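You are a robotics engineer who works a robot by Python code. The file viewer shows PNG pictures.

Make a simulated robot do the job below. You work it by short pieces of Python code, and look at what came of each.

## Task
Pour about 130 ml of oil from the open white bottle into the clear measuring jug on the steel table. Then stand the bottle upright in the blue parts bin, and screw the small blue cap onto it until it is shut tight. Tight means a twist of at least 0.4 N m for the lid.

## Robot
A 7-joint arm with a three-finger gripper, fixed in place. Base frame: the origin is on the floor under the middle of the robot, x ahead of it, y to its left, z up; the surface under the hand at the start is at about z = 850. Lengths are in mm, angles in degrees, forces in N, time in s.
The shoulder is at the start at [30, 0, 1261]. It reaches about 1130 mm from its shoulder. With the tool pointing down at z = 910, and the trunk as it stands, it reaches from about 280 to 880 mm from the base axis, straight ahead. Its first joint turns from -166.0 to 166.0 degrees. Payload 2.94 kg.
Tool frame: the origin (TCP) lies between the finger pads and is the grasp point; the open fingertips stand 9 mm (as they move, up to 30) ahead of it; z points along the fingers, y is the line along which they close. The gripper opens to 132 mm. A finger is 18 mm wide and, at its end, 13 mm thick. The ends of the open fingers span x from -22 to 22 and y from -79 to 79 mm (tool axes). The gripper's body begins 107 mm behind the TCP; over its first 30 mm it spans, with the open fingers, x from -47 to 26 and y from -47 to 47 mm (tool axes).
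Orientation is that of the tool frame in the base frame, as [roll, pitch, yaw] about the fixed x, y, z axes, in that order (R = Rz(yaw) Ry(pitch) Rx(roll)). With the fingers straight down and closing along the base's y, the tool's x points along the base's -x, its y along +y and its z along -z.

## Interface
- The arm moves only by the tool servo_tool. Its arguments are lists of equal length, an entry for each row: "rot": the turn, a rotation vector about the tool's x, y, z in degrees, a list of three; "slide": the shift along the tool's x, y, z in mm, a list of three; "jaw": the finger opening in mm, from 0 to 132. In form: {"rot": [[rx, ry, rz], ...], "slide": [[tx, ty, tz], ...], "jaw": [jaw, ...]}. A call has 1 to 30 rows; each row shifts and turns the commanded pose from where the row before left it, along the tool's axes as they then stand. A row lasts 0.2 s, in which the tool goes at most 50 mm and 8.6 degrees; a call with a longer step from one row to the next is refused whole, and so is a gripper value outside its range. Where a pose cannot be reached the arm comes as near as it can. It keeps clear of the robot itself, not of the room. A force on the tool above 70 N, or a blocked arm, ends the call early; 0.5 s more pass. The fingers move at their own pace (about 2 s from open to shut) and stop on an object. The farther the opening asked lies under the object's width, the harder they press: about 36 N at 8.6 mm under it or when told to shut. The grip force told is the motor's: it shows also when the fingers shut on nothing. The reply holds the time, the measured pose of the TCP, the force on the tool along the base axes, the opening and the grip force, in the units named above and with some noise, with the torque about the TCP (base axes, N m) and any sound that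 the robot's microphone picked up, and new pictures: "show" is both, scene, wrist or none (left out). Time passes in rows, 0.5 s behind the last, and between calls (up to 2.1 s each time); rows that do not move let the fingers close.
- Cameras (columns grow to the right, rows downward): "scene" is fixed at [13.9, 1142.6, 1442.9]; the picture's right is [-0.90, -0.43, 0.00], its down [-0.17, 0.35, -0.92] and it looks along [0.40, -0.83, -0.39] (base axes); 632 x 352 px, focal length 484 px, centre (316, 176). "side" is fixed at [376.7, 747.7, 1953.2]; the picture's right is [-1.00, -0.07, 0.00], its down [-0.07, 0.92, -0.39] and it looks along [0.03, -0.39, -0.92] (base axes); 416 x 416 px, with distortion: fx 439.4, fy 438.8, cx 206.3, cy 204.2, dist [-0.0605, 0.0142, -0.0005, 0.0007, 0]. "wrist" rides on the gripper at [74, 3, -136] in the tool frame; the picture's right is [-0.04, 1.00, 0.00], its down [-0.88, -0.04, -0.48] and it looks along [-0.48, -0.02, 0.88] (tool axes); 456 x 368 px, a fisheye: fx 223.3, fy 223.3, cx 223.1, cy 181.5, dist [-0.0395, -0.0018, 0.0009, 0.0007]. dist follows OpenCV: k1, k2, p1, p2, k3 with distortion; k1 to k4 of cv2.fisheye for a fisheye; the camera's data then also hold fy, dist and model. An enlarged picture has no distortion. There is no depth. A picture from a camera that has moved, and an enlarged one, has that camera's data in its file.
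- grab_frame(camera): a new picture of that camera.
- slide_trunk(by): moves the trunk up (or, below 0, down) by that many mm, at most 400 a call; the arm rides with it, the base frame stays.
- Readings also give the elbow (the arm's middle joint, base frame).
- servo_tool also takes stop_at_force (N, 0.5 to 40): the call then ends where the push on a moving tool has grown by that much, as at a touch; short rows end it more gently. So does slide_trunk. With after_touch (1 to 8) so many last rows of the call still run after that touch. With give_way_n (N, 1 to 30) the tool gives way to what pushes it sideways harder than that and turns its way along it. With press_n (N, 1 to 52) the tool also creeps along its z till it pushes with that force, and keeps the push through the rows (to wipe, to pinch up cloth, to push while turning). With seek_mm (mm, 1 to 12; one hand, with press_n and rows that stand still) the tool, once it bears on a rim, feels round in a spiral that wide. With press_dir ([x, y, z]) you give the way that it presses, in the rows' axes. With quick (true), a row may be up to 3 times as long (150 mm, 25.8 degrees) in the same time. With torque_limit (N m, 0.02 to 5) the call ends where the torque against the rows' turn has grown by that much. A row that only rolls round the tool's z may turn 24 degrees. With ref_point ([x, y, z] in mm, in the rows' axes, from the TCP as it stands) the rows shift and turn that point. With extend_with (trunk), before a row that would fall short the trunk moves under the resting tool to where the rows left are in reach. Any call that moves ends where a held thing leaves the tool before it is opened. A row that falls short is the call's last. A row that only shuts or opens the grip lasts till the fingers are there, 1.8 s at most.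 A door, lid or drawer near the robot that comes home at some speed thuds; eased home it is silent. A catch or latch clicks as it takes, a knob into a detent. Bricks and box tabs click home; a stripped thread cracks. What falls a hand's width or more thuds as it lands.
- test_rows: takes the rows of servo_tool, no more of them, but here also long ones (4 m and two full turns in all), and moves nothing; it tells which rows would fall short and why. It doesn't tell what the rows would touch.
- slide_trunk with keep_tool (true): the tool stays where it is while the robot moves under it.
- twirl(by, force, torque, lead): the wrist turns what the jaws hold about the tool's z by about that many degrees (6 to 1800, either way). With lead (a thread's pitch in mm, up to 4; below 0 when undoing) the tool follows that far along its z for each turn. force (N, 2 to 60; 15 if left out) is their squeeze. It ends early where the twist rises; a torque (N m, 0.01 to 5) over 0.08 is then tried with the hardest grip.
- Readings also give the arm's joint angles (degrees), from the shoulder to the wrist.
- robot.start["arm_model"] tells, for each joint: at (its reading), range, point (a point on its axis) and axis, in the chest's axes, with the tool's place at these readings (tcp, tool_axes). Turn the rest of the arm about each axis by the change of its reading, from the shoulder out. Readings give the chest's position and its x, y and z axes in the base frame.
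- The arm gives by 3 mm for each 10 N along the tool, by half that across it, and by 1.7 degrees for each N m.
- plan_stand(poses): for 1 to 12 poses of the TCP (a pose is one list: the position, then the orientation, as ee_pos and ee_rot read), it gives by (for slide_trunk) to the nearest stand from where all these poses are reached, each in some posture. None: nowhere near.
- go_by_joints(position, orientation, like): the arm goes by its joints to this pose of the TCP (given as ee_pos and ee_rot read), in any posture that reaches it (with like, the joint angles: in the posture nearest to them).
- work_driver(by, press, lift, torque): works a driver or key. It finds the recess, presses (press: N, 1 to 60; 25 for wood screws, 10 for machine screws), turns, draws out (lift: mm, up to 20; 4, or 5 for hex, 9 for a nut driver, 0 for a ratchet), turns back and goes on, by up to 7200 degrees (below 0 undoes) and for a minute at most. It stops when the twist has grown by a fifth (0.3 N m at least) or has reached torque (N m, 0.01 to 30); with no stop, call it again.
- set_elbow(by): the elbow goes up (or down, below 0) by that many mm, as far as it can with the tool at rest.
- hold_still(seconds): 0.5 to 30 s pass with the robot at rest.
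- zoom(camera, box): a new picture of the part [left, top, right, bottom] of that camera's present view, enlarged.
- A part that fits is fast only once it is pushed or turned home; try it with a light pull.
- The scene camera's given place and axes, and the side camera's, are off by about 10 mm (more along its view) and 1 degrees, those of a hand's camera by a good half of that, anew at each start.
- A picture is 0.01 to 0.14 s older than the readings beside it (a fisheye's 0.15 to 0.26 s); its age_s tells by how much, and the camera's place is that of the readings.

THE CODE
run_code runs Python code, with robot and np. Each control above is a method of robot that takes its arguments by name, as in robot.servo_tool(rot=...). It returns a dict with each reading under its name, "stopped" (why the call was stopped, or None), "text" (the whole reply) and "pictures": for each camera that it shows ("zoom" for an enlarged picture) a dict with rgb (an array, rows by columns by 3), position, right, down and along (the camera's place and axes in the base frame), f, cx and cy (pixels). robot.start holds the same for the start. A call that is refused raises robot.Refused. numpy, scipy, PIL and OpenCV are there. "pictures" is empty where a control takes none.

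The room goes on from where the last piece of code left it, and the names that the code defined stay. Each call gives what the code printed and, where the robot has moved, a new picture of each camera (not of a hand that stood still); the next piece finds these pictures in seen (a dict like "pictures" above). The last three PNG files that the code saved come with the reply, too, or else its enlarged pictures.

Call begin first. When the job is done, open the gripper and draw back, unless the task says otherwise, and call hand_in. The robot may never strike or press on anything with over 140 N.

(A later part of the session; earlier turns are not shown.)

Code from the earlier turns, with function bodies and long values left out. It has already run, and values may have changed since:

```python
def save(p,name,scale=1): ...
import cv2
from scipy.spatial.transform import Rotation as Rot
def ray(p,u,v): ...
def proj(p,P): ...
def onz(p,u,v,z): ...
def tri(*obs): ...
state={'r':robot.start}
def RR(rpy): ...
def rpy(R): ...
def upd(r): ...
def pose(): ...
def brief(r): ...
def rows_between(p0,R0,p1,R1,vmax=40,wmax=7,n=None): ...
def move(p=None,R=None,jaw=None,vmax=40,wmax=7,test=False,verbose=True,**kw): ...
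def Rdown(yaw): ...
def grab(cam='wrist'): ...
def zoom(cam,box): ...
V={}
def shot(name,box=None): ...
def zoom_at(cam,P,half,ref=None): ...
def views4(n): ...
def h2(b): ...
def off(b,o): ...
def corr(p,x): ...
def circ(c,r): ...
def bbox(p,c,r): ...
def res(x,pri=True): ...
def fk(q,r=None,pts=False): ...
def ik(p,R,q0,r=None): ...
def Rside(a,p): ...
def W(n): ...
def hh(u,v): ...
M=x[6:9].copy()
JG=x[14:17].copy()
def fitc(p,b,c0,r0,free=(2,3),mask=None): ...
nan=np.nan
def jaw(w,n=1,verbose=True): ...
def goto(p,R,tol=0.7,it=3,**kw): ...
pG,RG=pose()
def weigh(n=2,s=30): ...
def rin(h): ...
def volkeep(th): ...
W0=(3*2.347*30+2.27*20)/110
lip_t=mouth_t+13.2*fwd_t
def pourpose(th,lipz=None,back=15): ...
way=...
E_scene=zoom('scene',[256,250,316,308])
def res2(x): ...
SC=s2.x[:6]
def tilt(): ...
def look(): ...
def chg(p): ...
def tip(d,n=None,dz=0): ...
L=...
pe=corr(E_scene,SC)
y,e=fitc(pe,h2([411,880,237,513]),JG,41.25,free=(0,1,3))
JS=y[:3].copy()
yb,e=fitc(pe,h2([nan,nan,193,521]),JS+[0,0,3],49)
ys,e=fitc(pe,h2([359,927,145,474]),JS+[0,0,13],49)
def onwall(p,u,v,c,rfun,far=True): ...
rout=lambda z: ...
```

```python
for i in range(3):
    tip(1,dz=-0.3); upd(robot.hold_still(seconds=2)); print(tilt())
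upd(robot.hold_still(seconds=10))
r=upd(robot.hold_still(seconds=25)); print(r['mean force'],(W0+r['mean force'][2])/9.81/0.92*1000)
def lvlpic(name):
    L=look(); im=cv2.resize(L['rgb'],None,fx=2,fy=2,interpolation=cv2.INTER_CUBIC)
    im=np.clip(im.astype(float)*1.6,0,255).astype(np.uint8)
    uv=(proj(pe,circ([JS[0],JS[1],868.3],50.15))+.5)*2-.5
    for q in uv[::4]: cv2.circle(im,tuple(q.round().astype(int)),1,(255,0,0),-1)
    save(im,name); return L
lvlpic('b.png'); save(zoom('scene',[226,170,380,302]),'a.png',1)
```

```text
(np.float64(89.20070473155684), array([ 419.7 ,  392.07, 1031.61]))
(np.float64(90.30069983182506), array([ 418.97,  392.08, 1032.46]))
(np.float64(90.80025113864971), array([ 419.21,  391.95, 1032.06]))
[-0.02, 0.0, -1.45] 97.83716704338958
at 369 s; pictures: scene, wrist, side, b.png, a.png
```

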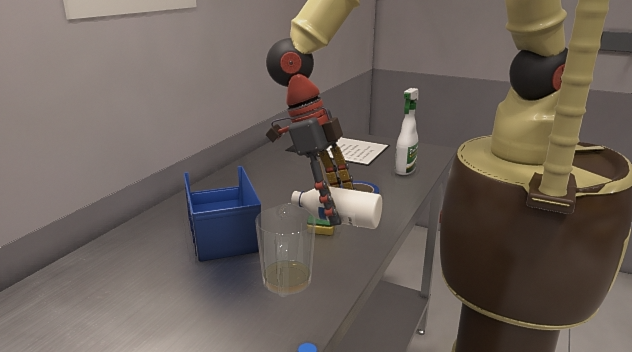

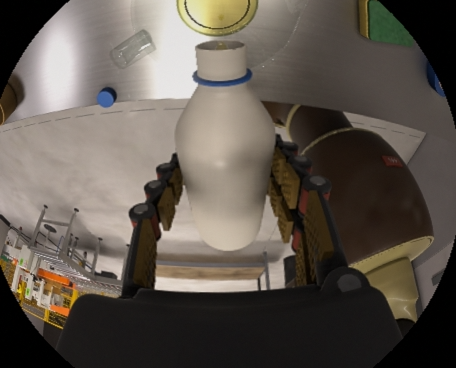

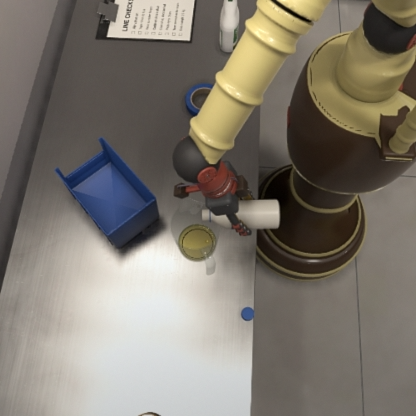

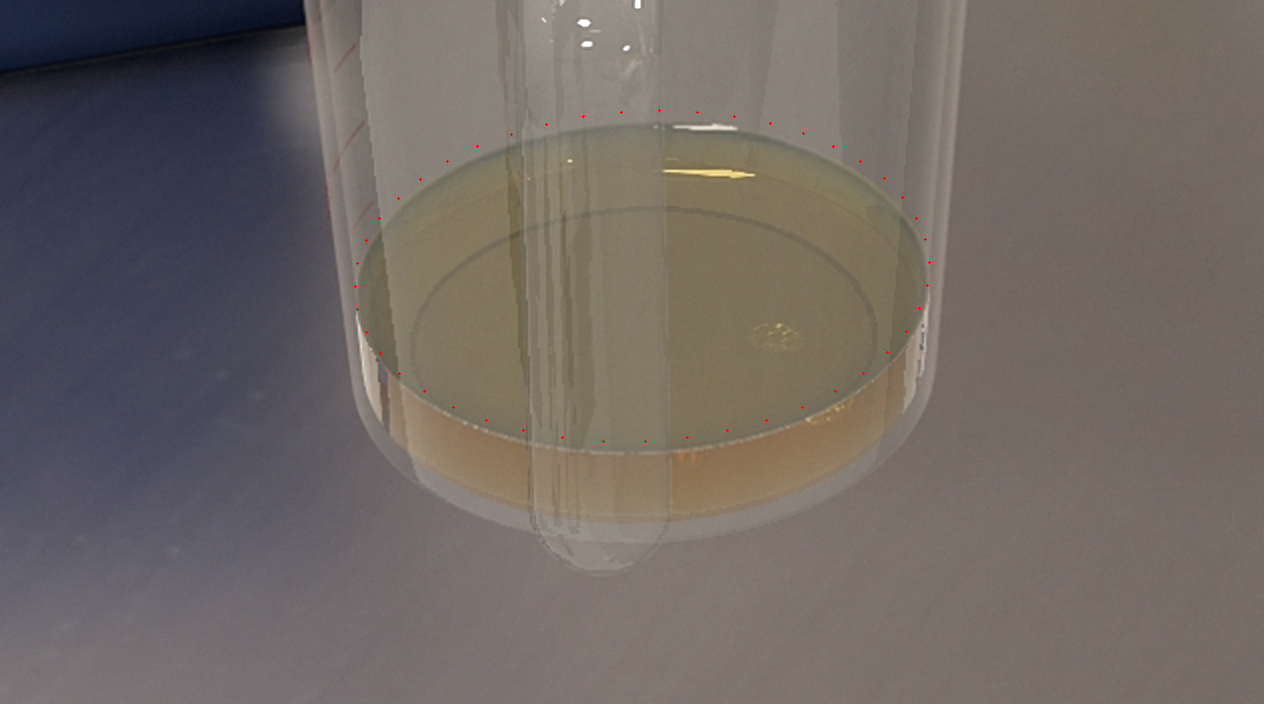

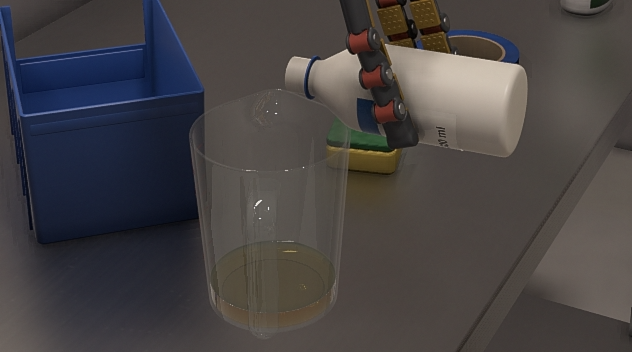

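```python
print(fitc(pe,h2([357,929,122,454]),JS+[0,0,13],49))
w=weigh(3); print((W0+w)/9.81*1000,'g',(W0+w)/9.81/0.92*1000)
lvlpic('b.png'); save(zoom('scene',[256,258,290,292]),'a.png',2)
```

```text
(array([435.69, 395.17, 865.73,  50.04]), array([-0.56, -0.3 ,  0.25, -0.2 ]))
Fz [-1.49 -1.43 -1.44] mean [-0.02, -0.017, -1.453]
89.67040434930341 g 97.46783081446023
at 459 s; pictures: scene, wrist, side, b.png, a.png
```

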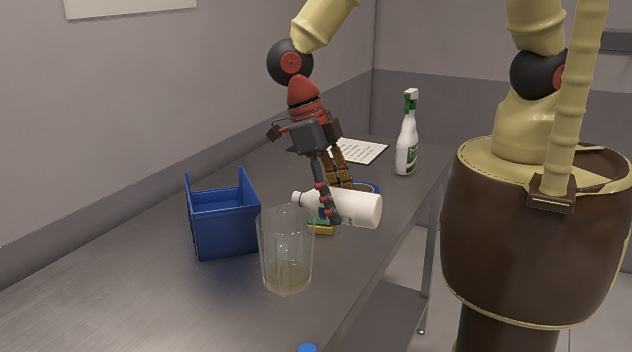

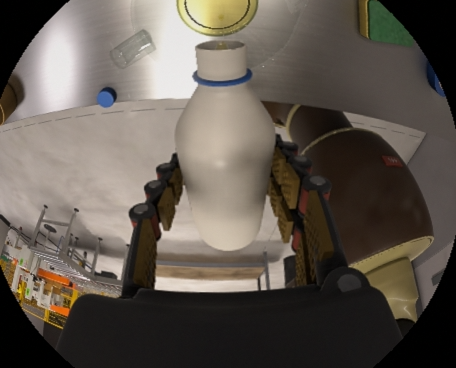

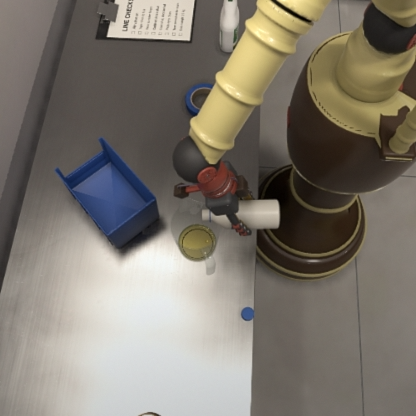

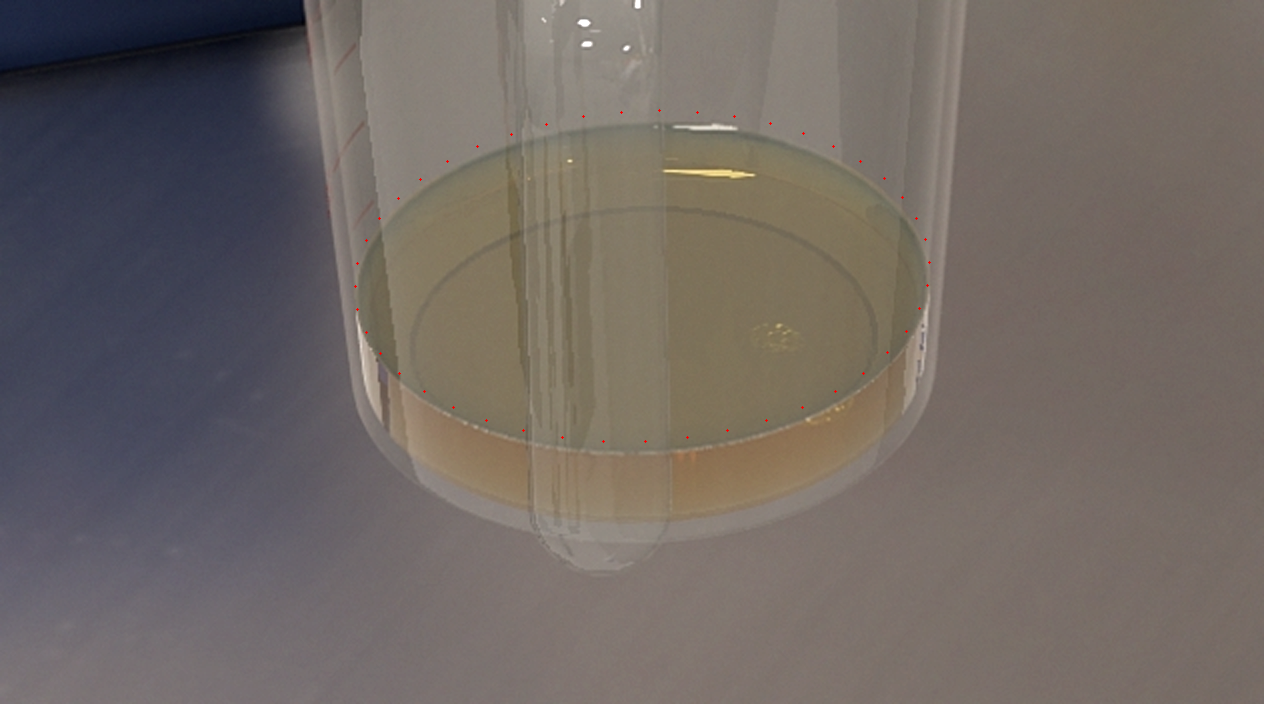

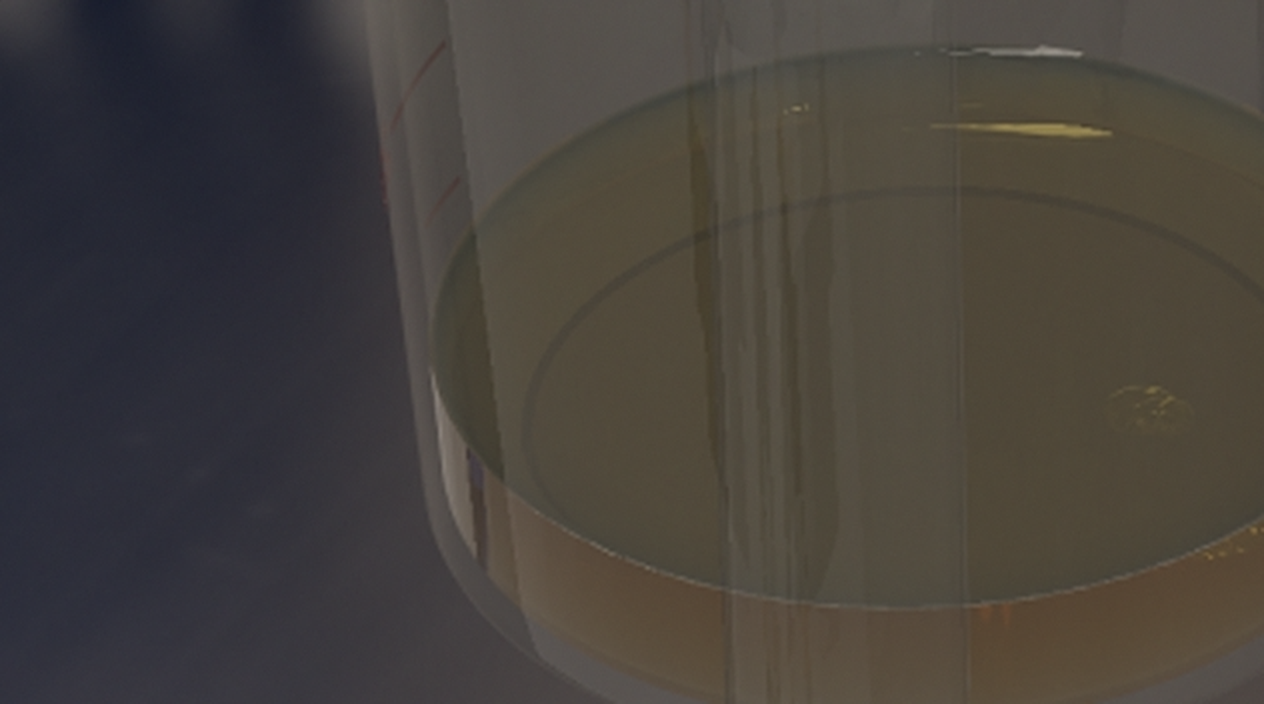

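```python
for i in range(2):
    tip(1,dz=-0.3); upd(robot.hold_still(seconds=2)); print(tilt())
upd(robot.hold_still(seconds=15))
w=weigh(1); print((W0+w)/9.81*1000,'g',(W0+w)/9.81/0.92*1000)
L=lvlpic('b.png')
```

```text
(np.float64(92.10011069021711), array([ 419.12,  393.39, 1030.91]))
(np.float64(92.70099234905648), array([ 416.09,  392.03, 1031.46]))
Fz [-1.24] mean [0.01, -0.02, -1.24]
111.4169215086646 g 121.10534946593977
at 510 s; pictures: scene, wrist, side, b.png
```

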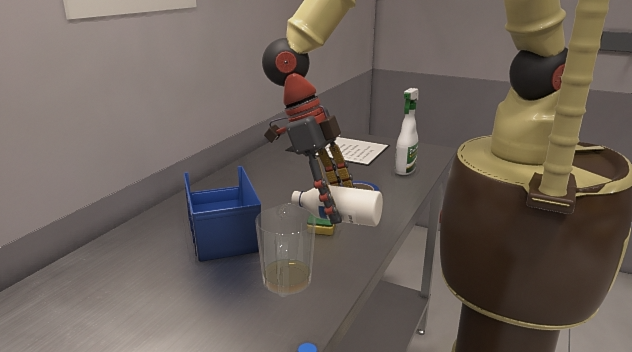

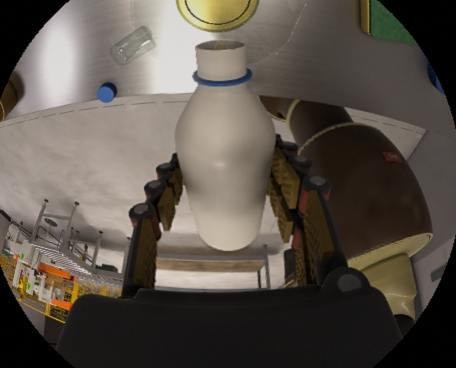

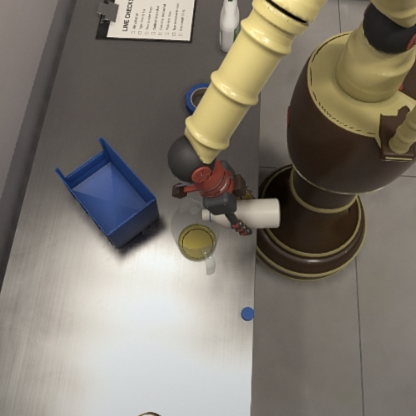

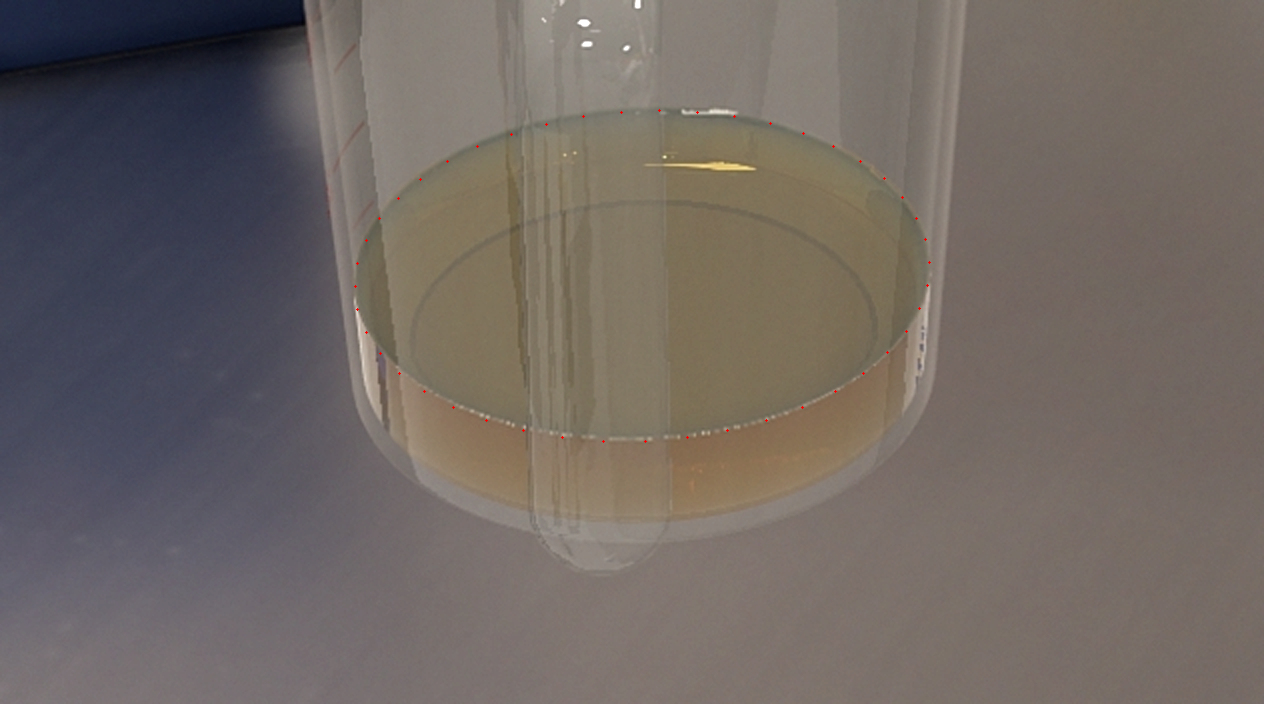

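```python
print(fitc(pe,h2([355,930,107,439]),JS+[0,0,13],49))
tip(0.4); upd(robot.hold_still(seconds=15)); print(tilt())
w=weigh(2); print((W0+w)/9.81*1000,'g',(W0+w)/9.81/0.92*1000)
L=lvlpic('b.png')
```

```text
(array([435.69, 395.17, 868.86,  50.23]), array([-0.53, -0.36,  0.18, -0.13]))
(np.float64(93.20043961705116), array([ 417.91,  392.05, 1031.18]))
Fz [-1.17 -1.17] mean [0.02, 0.02, -1.17]
118.55249745158 g 128.86141027345653
at 586 s; pictures: scene, wrist, side, b.png
```

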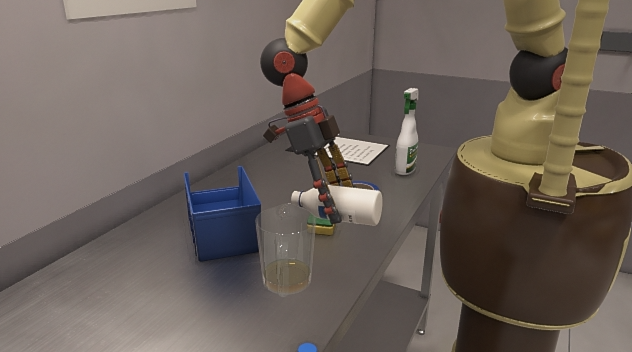

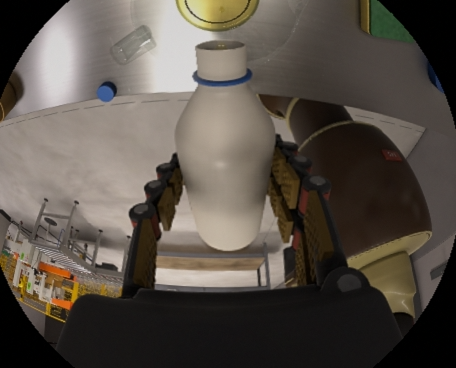

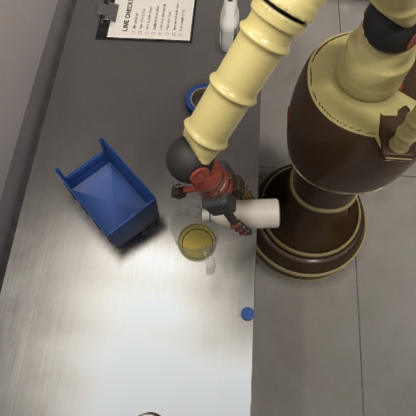

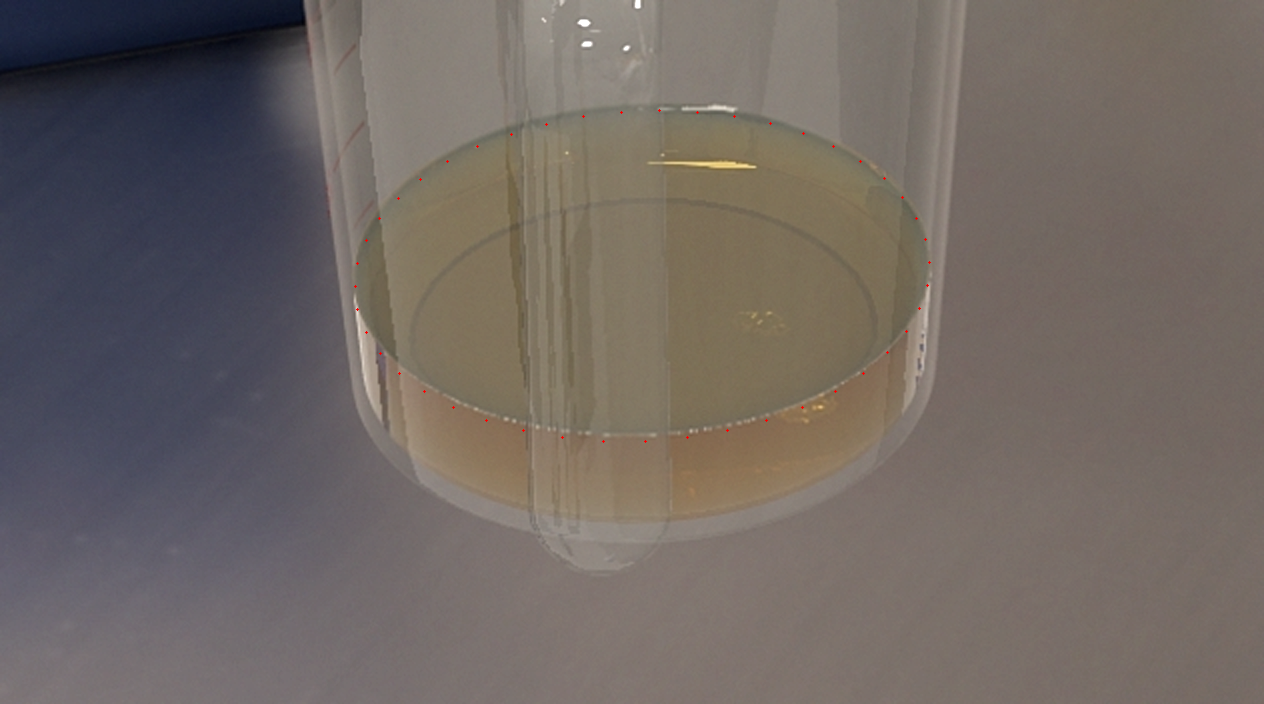

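```python
tip(-6,n=6,dz=3)
for th in (80,70,60,50):
    move(*pourpose(th),vmax=6,wmax=1.5,verbose=False)
    if th in (80,60): upd(robot.hold_still(seconds=3))
print(tilt())
move(*way[2],vmax=12,wmax=2)
move(*way[1],vmax=12,wmax=2)
move(*way[0],vmax=12,wmax=2)
goto(pG+[0,0,20],RG,vmax=12)
w=weigh(2); print((W0+w)/9.81*1000,'g',(W0+w)/9.81/0.92*1000)
save(zoom('wrist',[170,20,280,130]),'a.png',2)
```

```text
(np.float64(49.90014657182985), array([ 422.61,  393.13, 1076.12]))
t 602.7 pos [347.6, 385.6, 1090.3] rot [-180.0, -29.9, 4.9] F [1.4, 0.2, -0.6] T [-0.02, -0.02, -0.02] w 61.1 21.6 J [-63.8, -4.8, 39.1, 110.9, -56.7, 30.6, -72.4] stop None
t 605.7 pos [409.4, 521.8, 1121.2] rot [179.9, -45.0, 5.0] F [-1.1, 0.0, -1.5] T [-0.02, -0.02, 0.01] w 61.1 21.0 J [-69.4, 8.6, 39.6, 90.3, -69.5, 42.9, -61.0] stop None
t 609.4 pos [452.8, 646.7, 1109.1] rot [179.9, -69.9, 10.2] F [-0.1, 1.1, -0.6] T [0.01, 0.01, -0.01] w 61.1 21.4 J [-73.9, 26.1, 43.9, 69.8, -96.7, 58.1, -42.6] stop None
t 614.6 pos [455.2, 649.6, 948.4] rot [179.6, -70.1, 10.2] F [-0.7, 0.2, -0.6] T [0.0, 0.02, -0.02] w 61.1 21.3 J [-73.8, 43.4, 46.4, 59.4, -102.3, 59.8, -31.9] stop None
Fz [-1.14 -1.17] mean [-0.015, 0.015, -1.155]
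120.0815494393476 g 130.5234233036387
at 675 s; pictures: scene, wrist, side, a.png
```

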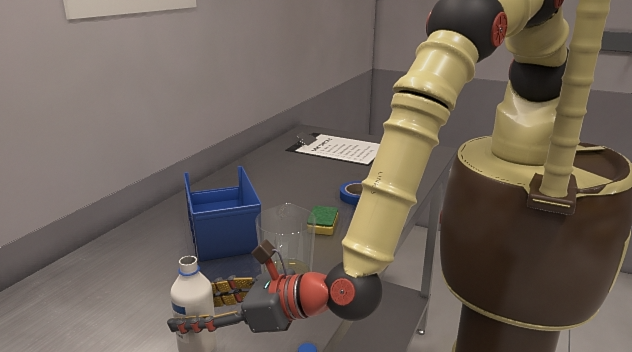

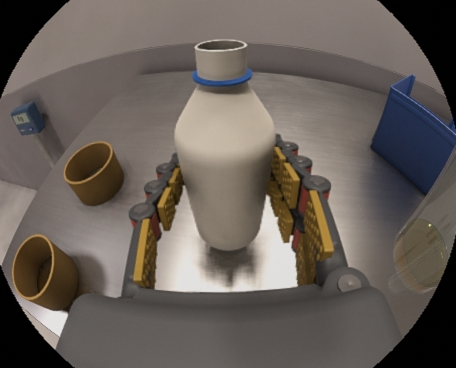

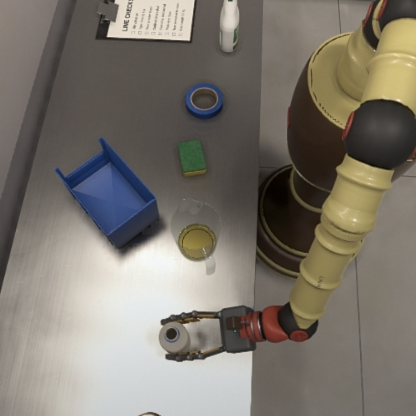

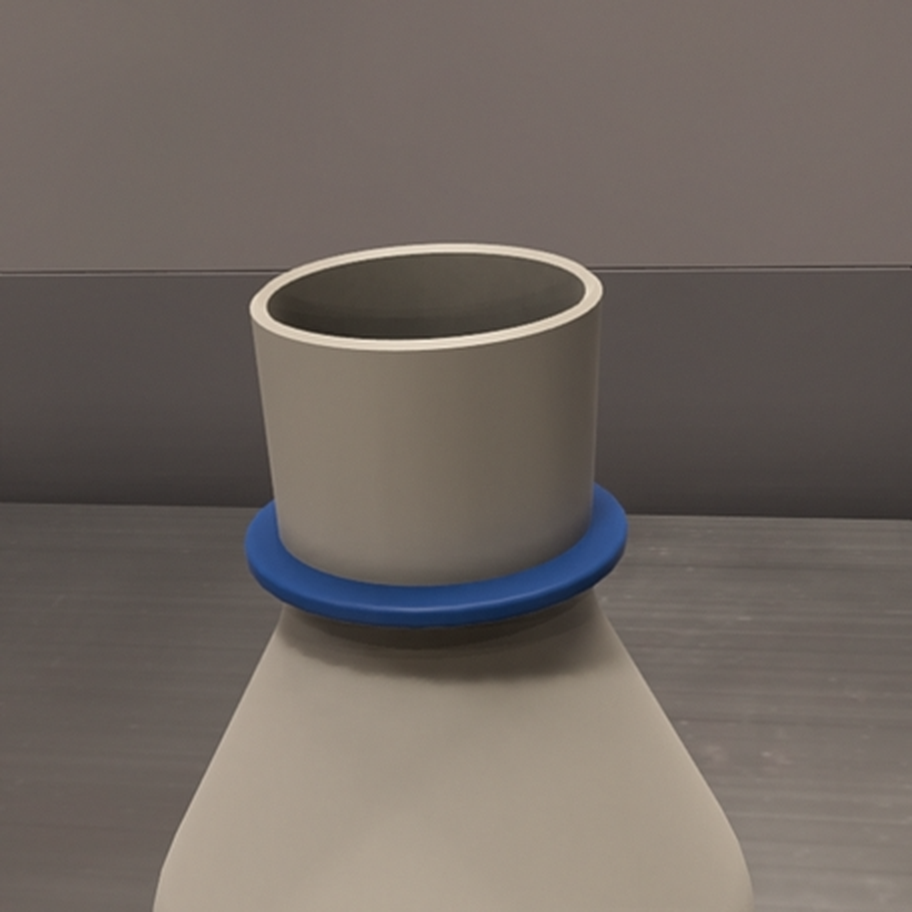

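```python
r=move(pG+[0,0,5],RG,vmax=4)
r=move(pG+[0,0,-4],RG,vmax=1,stop_at_force=3)
r=upd(robot.hold_still(seconds=2)); print(r['mean force'],r['ee_pos'])
```

```text
t 676.0 pos [455.0, 650.5, 935.5] rot [179.6, -70.2, 10.2] F [0.2, 0.3, -1.4] T [0.02, -0.02, 0.0] w 61.1 21.0 J [-73.8, 45.2, 46.4, 58.2, -102.6, 60.0, -31.2] stop None
t 678.6 pos [455.9, 650.0, 927.3] rot [179.4, -70.1, 10.4] F [-0.8, -1.1, 1.5] T [-0.01, 0.01, 0.01] w 61.1 21.2 J [-73.7, 46.1, 46.2, 57.6, -102.8, 60.0, -31.0] stop stopped in row 11: the force on the tool changed by as much as was asked; the commanded pose now lies on the row's line, as far along as the tool got
[0.56, 0.2, 1.51] [455.7, 649.5, 927.5]
at 681 s; pictures: scene, wrist, side
```

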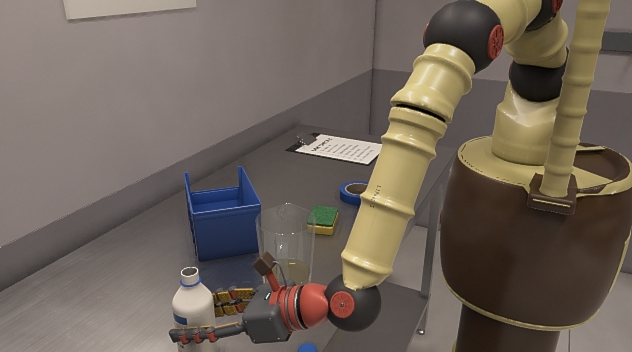

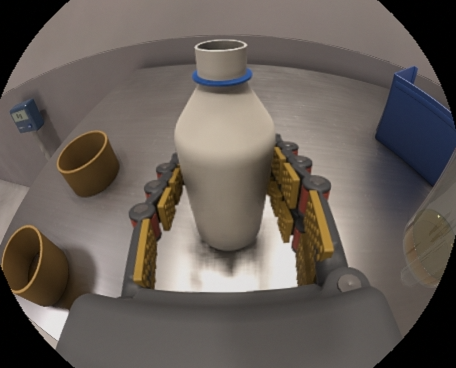

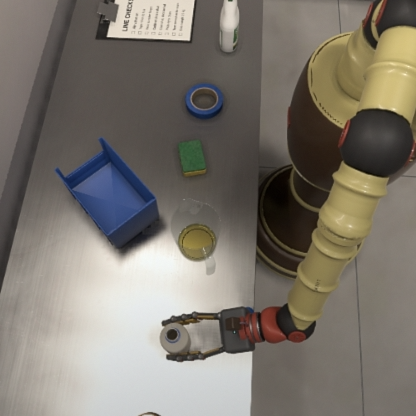

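```python
jaw(66,2); jaw(105,2)
p,R=pose()
move(p-100*R[:,2],R,vmax=15)
move([350,630,1110],R,vmax=25)
move([420,600,1150],Rside(0,55),vmax=25,wmax=5)
move([440,600,1150],Rdown(330),vmax=25,wmax=5)
move([461,651,1110],Rdown(235),vmax=25,wmax=7)
goto([461,651,1075],Rdown(235),vmax=15)
jaw(40,2)
shot('k'); V['k_bot']=zoom_at('wrist',M,50,V['k']); save(V['k_bot'],'a.png',2)
```

```text
t 681.4 pos [457.2, 648.6, 927.3] rot [-179.6, -69.9, 9.5] F [-0.9, -0.2, 0.5] T [0.0, -0.02, 0.0] w 65.5 0.0 J [-73.6, 45.9, 46.4, 57.8, -103.0, 59.8, -30.6] stop None
t 682.8 pos [454.5, 648.3, 927.1] rot [-179.6, -70.0, 9.6] F [0.6, -0.4, 1.1] T [0.02, 0.01, -0.02] w 104.4 0.1 J [-73.7, 45.9, 46.4, 57.8, -102.8, 59.8, -30.7] stop None
t 685.4 pos [362.8, 632.0, 961.5] rot [-179.6, -69.9, 9.7] F [0.1, 0.5, 0.5] T [-0.04, 0.01, 0.0] w 104.4 0.0 J [-81.8, 33.3, 53.1, 63.9, -95.6, 63.7, -31.1] stop None
t 687.0 pos [350.0, 629.5, 1108.3] rot [-179.8, -69.8, 9.8] F [0.9, -0.1, 0.5] T [0.01, 0.04, -0.02] w 104.4 0.0 J [-83.1, 18.0, 48.8, 73.9, -89.7, 63.9, -42.1] stop None
t 689.0 pos [420.9, 602.0, 1152.6] rot [-180.0, -34.9, -0.2] F [-0.7, -0.1, 0.1] T [-0.01, -0.01, -0.02] w 104.4 0.1 J [-68.6, 19.0, 30.9, 73.3, -43.2, 51.2, -85.0] stop None
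t 692.2 pos [440.6, 598.3, 1150.1] rot [-179.9, -0.1, -30.2] F [0.1, -0.2, 0.1] T [0.01, -0.03, 0.0] w 104.4 0.0 J [-55.7, 31.3, 20.7, 60.3, -0.2, 67.2, -94.0] stop None
t 695.5 pos [460.5, 651.9, 1108.9] rot [179.9, 0.1, -124.8] F [-0.1, 0.0, -0.7] T [-0.01, -0.01, -0.03] w 104.4 0.1 J [-56.6, 43.3, 16.7, 49.7, 0.1, 69.8, 1.3] stop None
t 699.1 pos [458.4, 651.6, 1076.3] rot [-179.9, 0.3, -125.3] F [-0.2, -0.7, 0.5] T [0.01, -0.01, -0.01] w 104.4 0.0 J [-56.7, 44.2, 18.5, 51.0, -0.1, 65.5, 2.0] stop None
t 700.6 pos [458.3, 651.8, 1075.9] rot [-179.8, 0.1, -125.3] F [0.7, 0.7, 0.2] T [-0.04, -0.02, 0.01] w 40.1 0.0 J [-56.7, 44.5, 18.3, 50.8, -0.1, 65.9, 2.0] stop None
at 701 s; pictures: scene, wrist, side, a.png
```

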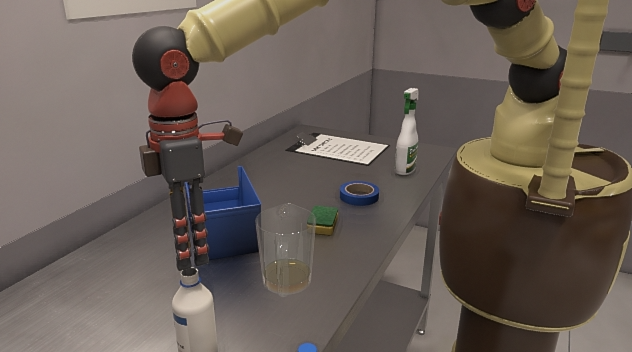

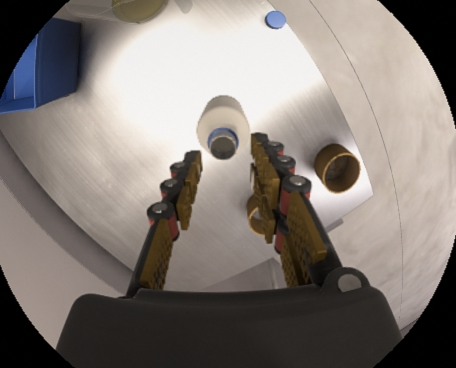

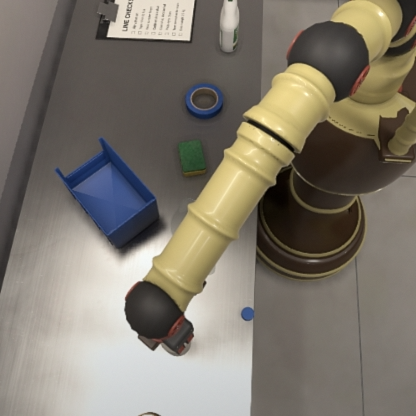

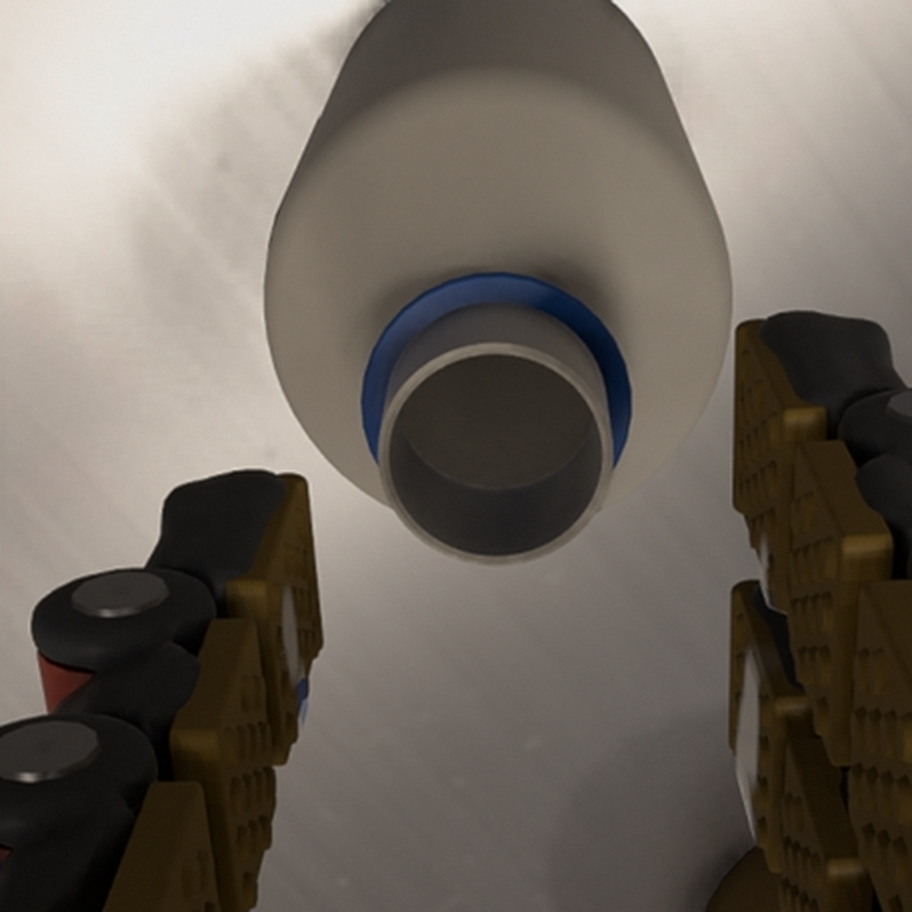

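```python
y,e=fitc(W('k_bot'),h2([379,614,343,564]),M,13.24,free=(0,1,2)); print(y,e)
y,e=fitc(W('k_bot'),h2([379,614,343,564]),M,13.24,free=(0,1)); print(y,e); M2=y[:3].copy()
def fine(p,R,tol=0.5,atol=0.3,it=6,g=0.6,verbose=False):
    p=np.array(p,float)
    for i in range(it):
        upd(robot.hold_still(seconds=0.5)); pa,Ra=pose()
        upd(robot.hold_still(seconds=0.5)); p0,R0=pose(); p0=(p0+pa)/2
        rv=(Rot.from_matrix(R0.T@R).as_rotvec()+Rot.from_matrix(Ra.T@R).as_rotvec())/2
        if verbose: print(p-p0,np.degrees(rv))
        if np.linalg.norm(p-p0)<tol and np.degrees(np.linalg.norm(rv))<atol: break
        upd(robot.servo_tool(rot=[(np.degrees(rv)*g/2).tolist()]*2,slide=[(R0.T@(p-p0)*g/2).tolist()]*2,jaw=[state['jaw']]*2))
    brief(state['r'])
jaw(46,1)
move([M2[0],M2[1],1058],Rdown(235),vmax=6)
fine([M2[0],M2[1],1056],Rdown(235),verbose=True)
move([M2[0],M2[1],1036],Rdown(235),vmax=4,stop_at_force=4)
fine([M2[0],M2[1],1036],Rdown(235),verbose=True)
save(zoom_at('scene',M2+[0,0,0],25,corr(grab('scene'),SC)),'a.png',2); save(zoom('wrist',[170,110,280,220]),'b.png',2)
```

```text
[ 462.24  652.52 1017.79   13.24] [ 0.2  -0.2  -0.2   0.22]
[ 461.97  652.18 1018.96   13.24] [-0.14  0.14 -0.49  0.57]
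t 702.0 pos [458.3, 651.5, 1076.8] rot [-179.8, 0.0, -125.3] F [0.2, -0.8, -0.7] T [0.03, 0.04, 0.0] w 45.7 0.0 J [-56.7, 44.5, 18.2, 50.8, -0.1, 66.1, 2.0] stop None
t 703.1 pos [462.6, 651.3, 1057.2] rot [179.7, 0.1, -124.9] F [0.3, -1.2, -0.9] T [0.02, -0.02, -0.05] w 45.7 0.1 J [-56.3, 45.9, 18.6, 50.3, 0.5, 64.7, 0.9] stop None
[-0.33  1.08 -1.45] [0.3 0.1 0.1]
[-0.13 -1.02  1.05] [0.3 0.1 0.1]
[ 0.72 -0.12 -1.5 ] [-0.1  0.1 -0.2]
[-0.83 -0.72  0.7 ] [-0.1  0.1 -0.2]
[ 0.47 -0.42 -1.05] [-0.1   0.05 -0.2 ]
[ 0.47 -0.12 -0.9 ] [ 0.1 -0.   0.3]
t 713.1 pos [463.3, 652.3, 1055.5] rot [179.9, 0.0, -124.7] F [0.1, -0.2, 0.7] T [0.01, 0.0, -0.01] w 45.7 0.0 J [-56.4, 46.1, 18.6, 50.2, 0.0, 64.7, 1.0] stop None
t 714.5 pos [461.6, 650.6, 1034.8] rot [179.9, -0.2, -125.1] F [-0.3, 0.2, -0.1] T [0.02, 0.0, -0.01] w 45.7 0.0 J [-56.4, 46.9, 19.3, 50.4, 0.0, 63.1, 1.5] stop None
[0.22 0.98 1.  ] [ 0.1 -0.1 -0.1]
[-0.73 -0.07  0.5 ] [ 0.1 -0.1 -0.1]
[-0.63  0.23  0.7 ] [-0.2  0.2 -0.1]
[ 0.22  0.18 -1.2 ] [-0.2  0.2 -0.1]
[ 0.62 -0.87 -0.25] [ 0.1 -0.3 -0.1]
[0.32 0.18 0.9 ] [-0.2 -0.  -0.1]
t 724.2 pos [460.8, 652.1, 1036.8] rot [-179.8, 0.1, -125.1] F [-0.5, -0.5, 0.2] T [-0.03, -0.03, 0.02] w 45.7 0.0 J [-56.5, 46.8, 19.3, 50.4, -0.2, 63.0, 1.7] stop None
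at 724 s; pictures: scene, wrist, side, a.png, b.png
```

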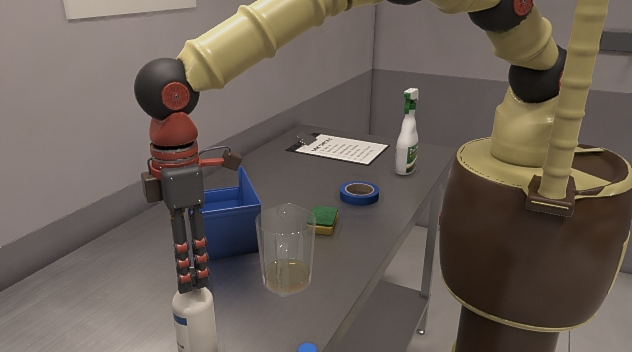

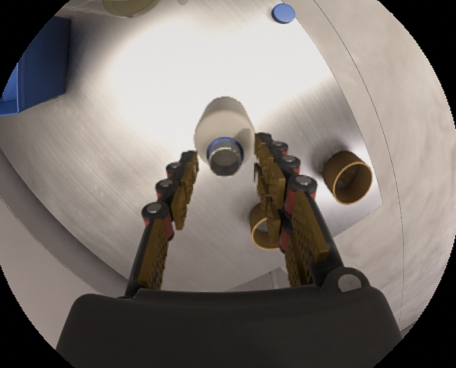

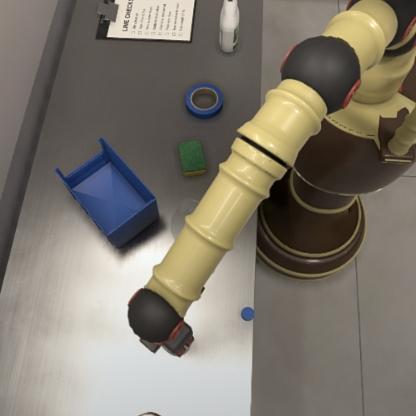

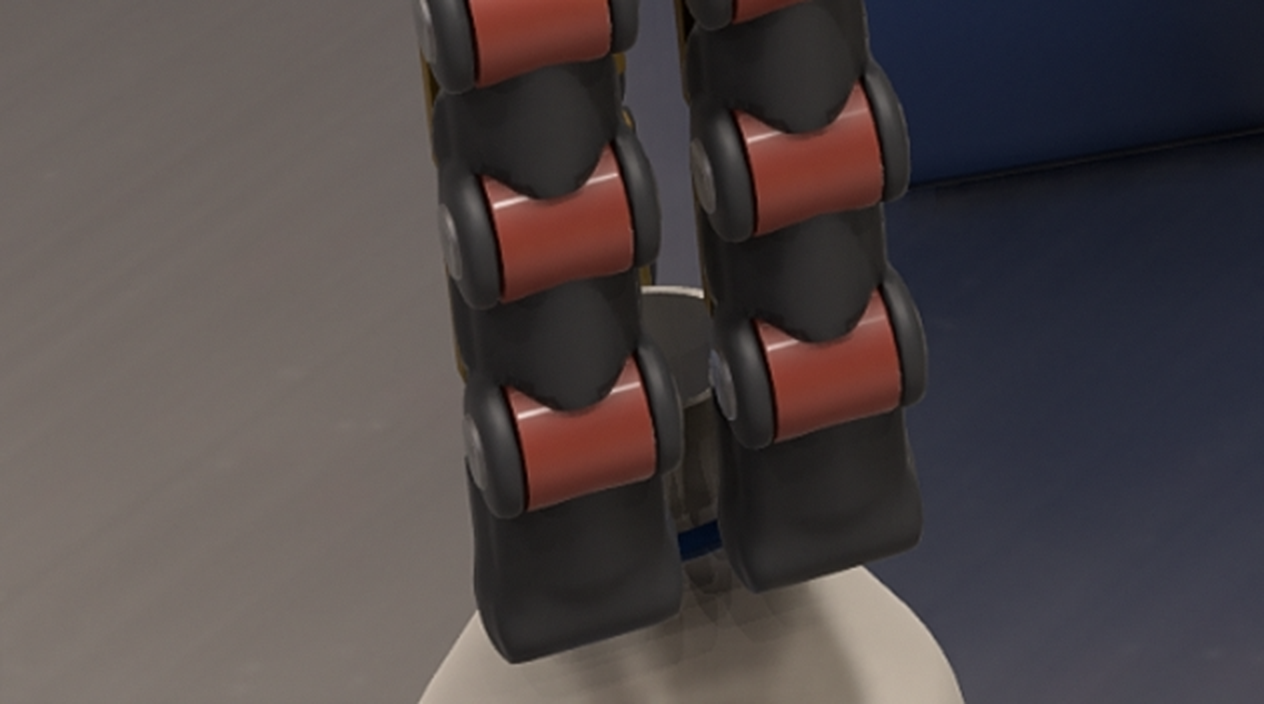

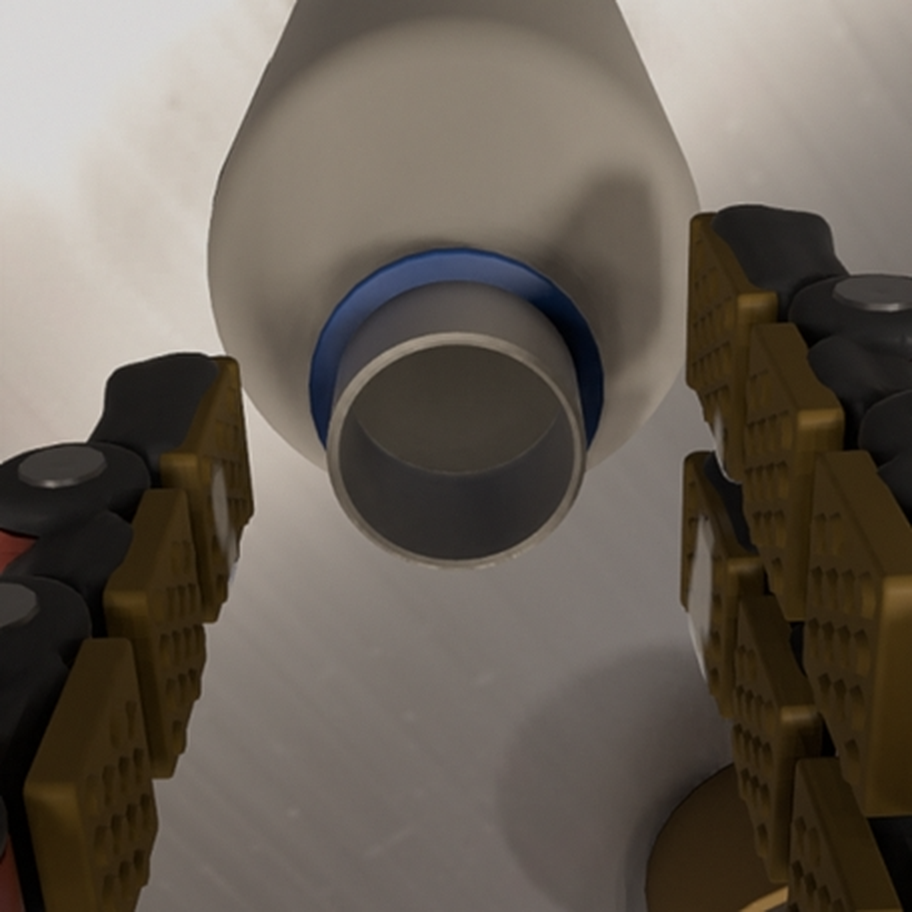

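```python
a=zoom('wrist',[170,140,215,195]); b=zoom('wrist',[240,140,290,205])
save(np.clip(np.concatenate([a['rgb'],b['rgb']],1)*1.6,0,255).astype(np.uint8),'a.png',1.5)
```

```text
at 724 s; pictures: a.png
```

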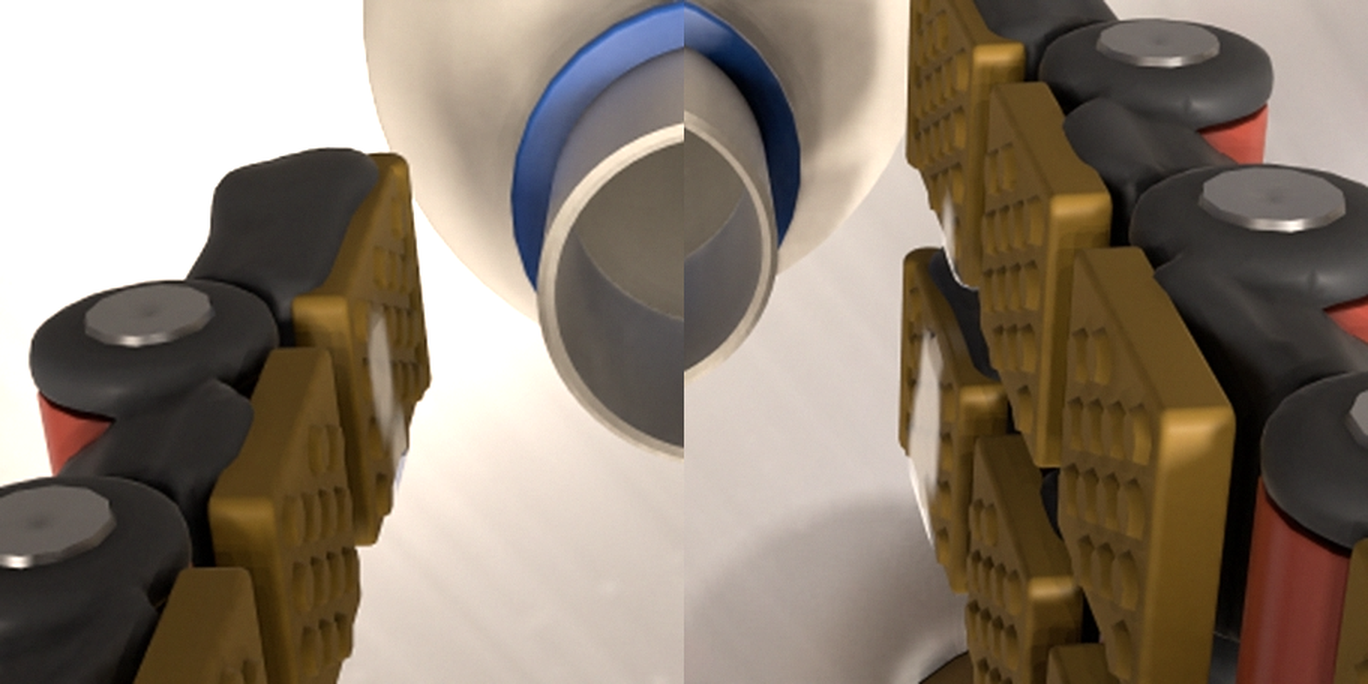

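```python
move([462,652,1100],Rdown(235),vmax=12)
jaw(132,2)
move([520,650,1100],Rdown(360),vmax=15,wmax=8)
a=zoom('wrist',[105,150,160,225]); b=zoom('wrist',[295,135,350,215])
save(np.clip(np.concatenate([a['rgb'],b['rgb']],1)*1.2,0,255).astype(np.uint8),'a.png',1.5)
V['l']=grab('wrist')
save(zoom_at('wrist',[462,652,950],45,V['l']),'b.png',2)
save(zoom('side',[160,180,270,290]),'c.png',2)
```

```text
t 725.9 pos [463.5, 651.6, 1097.3] rot [179.7, 0.0, -124.6] F [0.5, -0.2, -0.1] T [0.02, 0.03, -0.01] w 45.7 0.1 J [-56.2, 44.7, 17.0, 50.0, 0.3, 67.8, 0.7] stop None
t 727.8 pos [463.1, 651.4, 1097.7] rot [179.9, 0.0, -124.6] F [-1.3, -0.1, 0.3] T [0.04, -0.03, -0.02] w 131.8 0.0 J [-56.3, 44.6, 17.1, 50.1, 0.1, 67.7, 0.8] stop None
t 731.4 pos [521.0, 650.5, 1100.2] rot [180.0, 0.2, 0.1] F [0.4, -0.3, 0.2] T [-0.01, 0.01, -0.02] w 131.8 0.1 J [-53.0, 52.4, 12.3, 42.1, 0.1, 72.8, -127.2] stop None
at 731 s; pictures: scene, wrist, side, a.png, b.png, c.png
```

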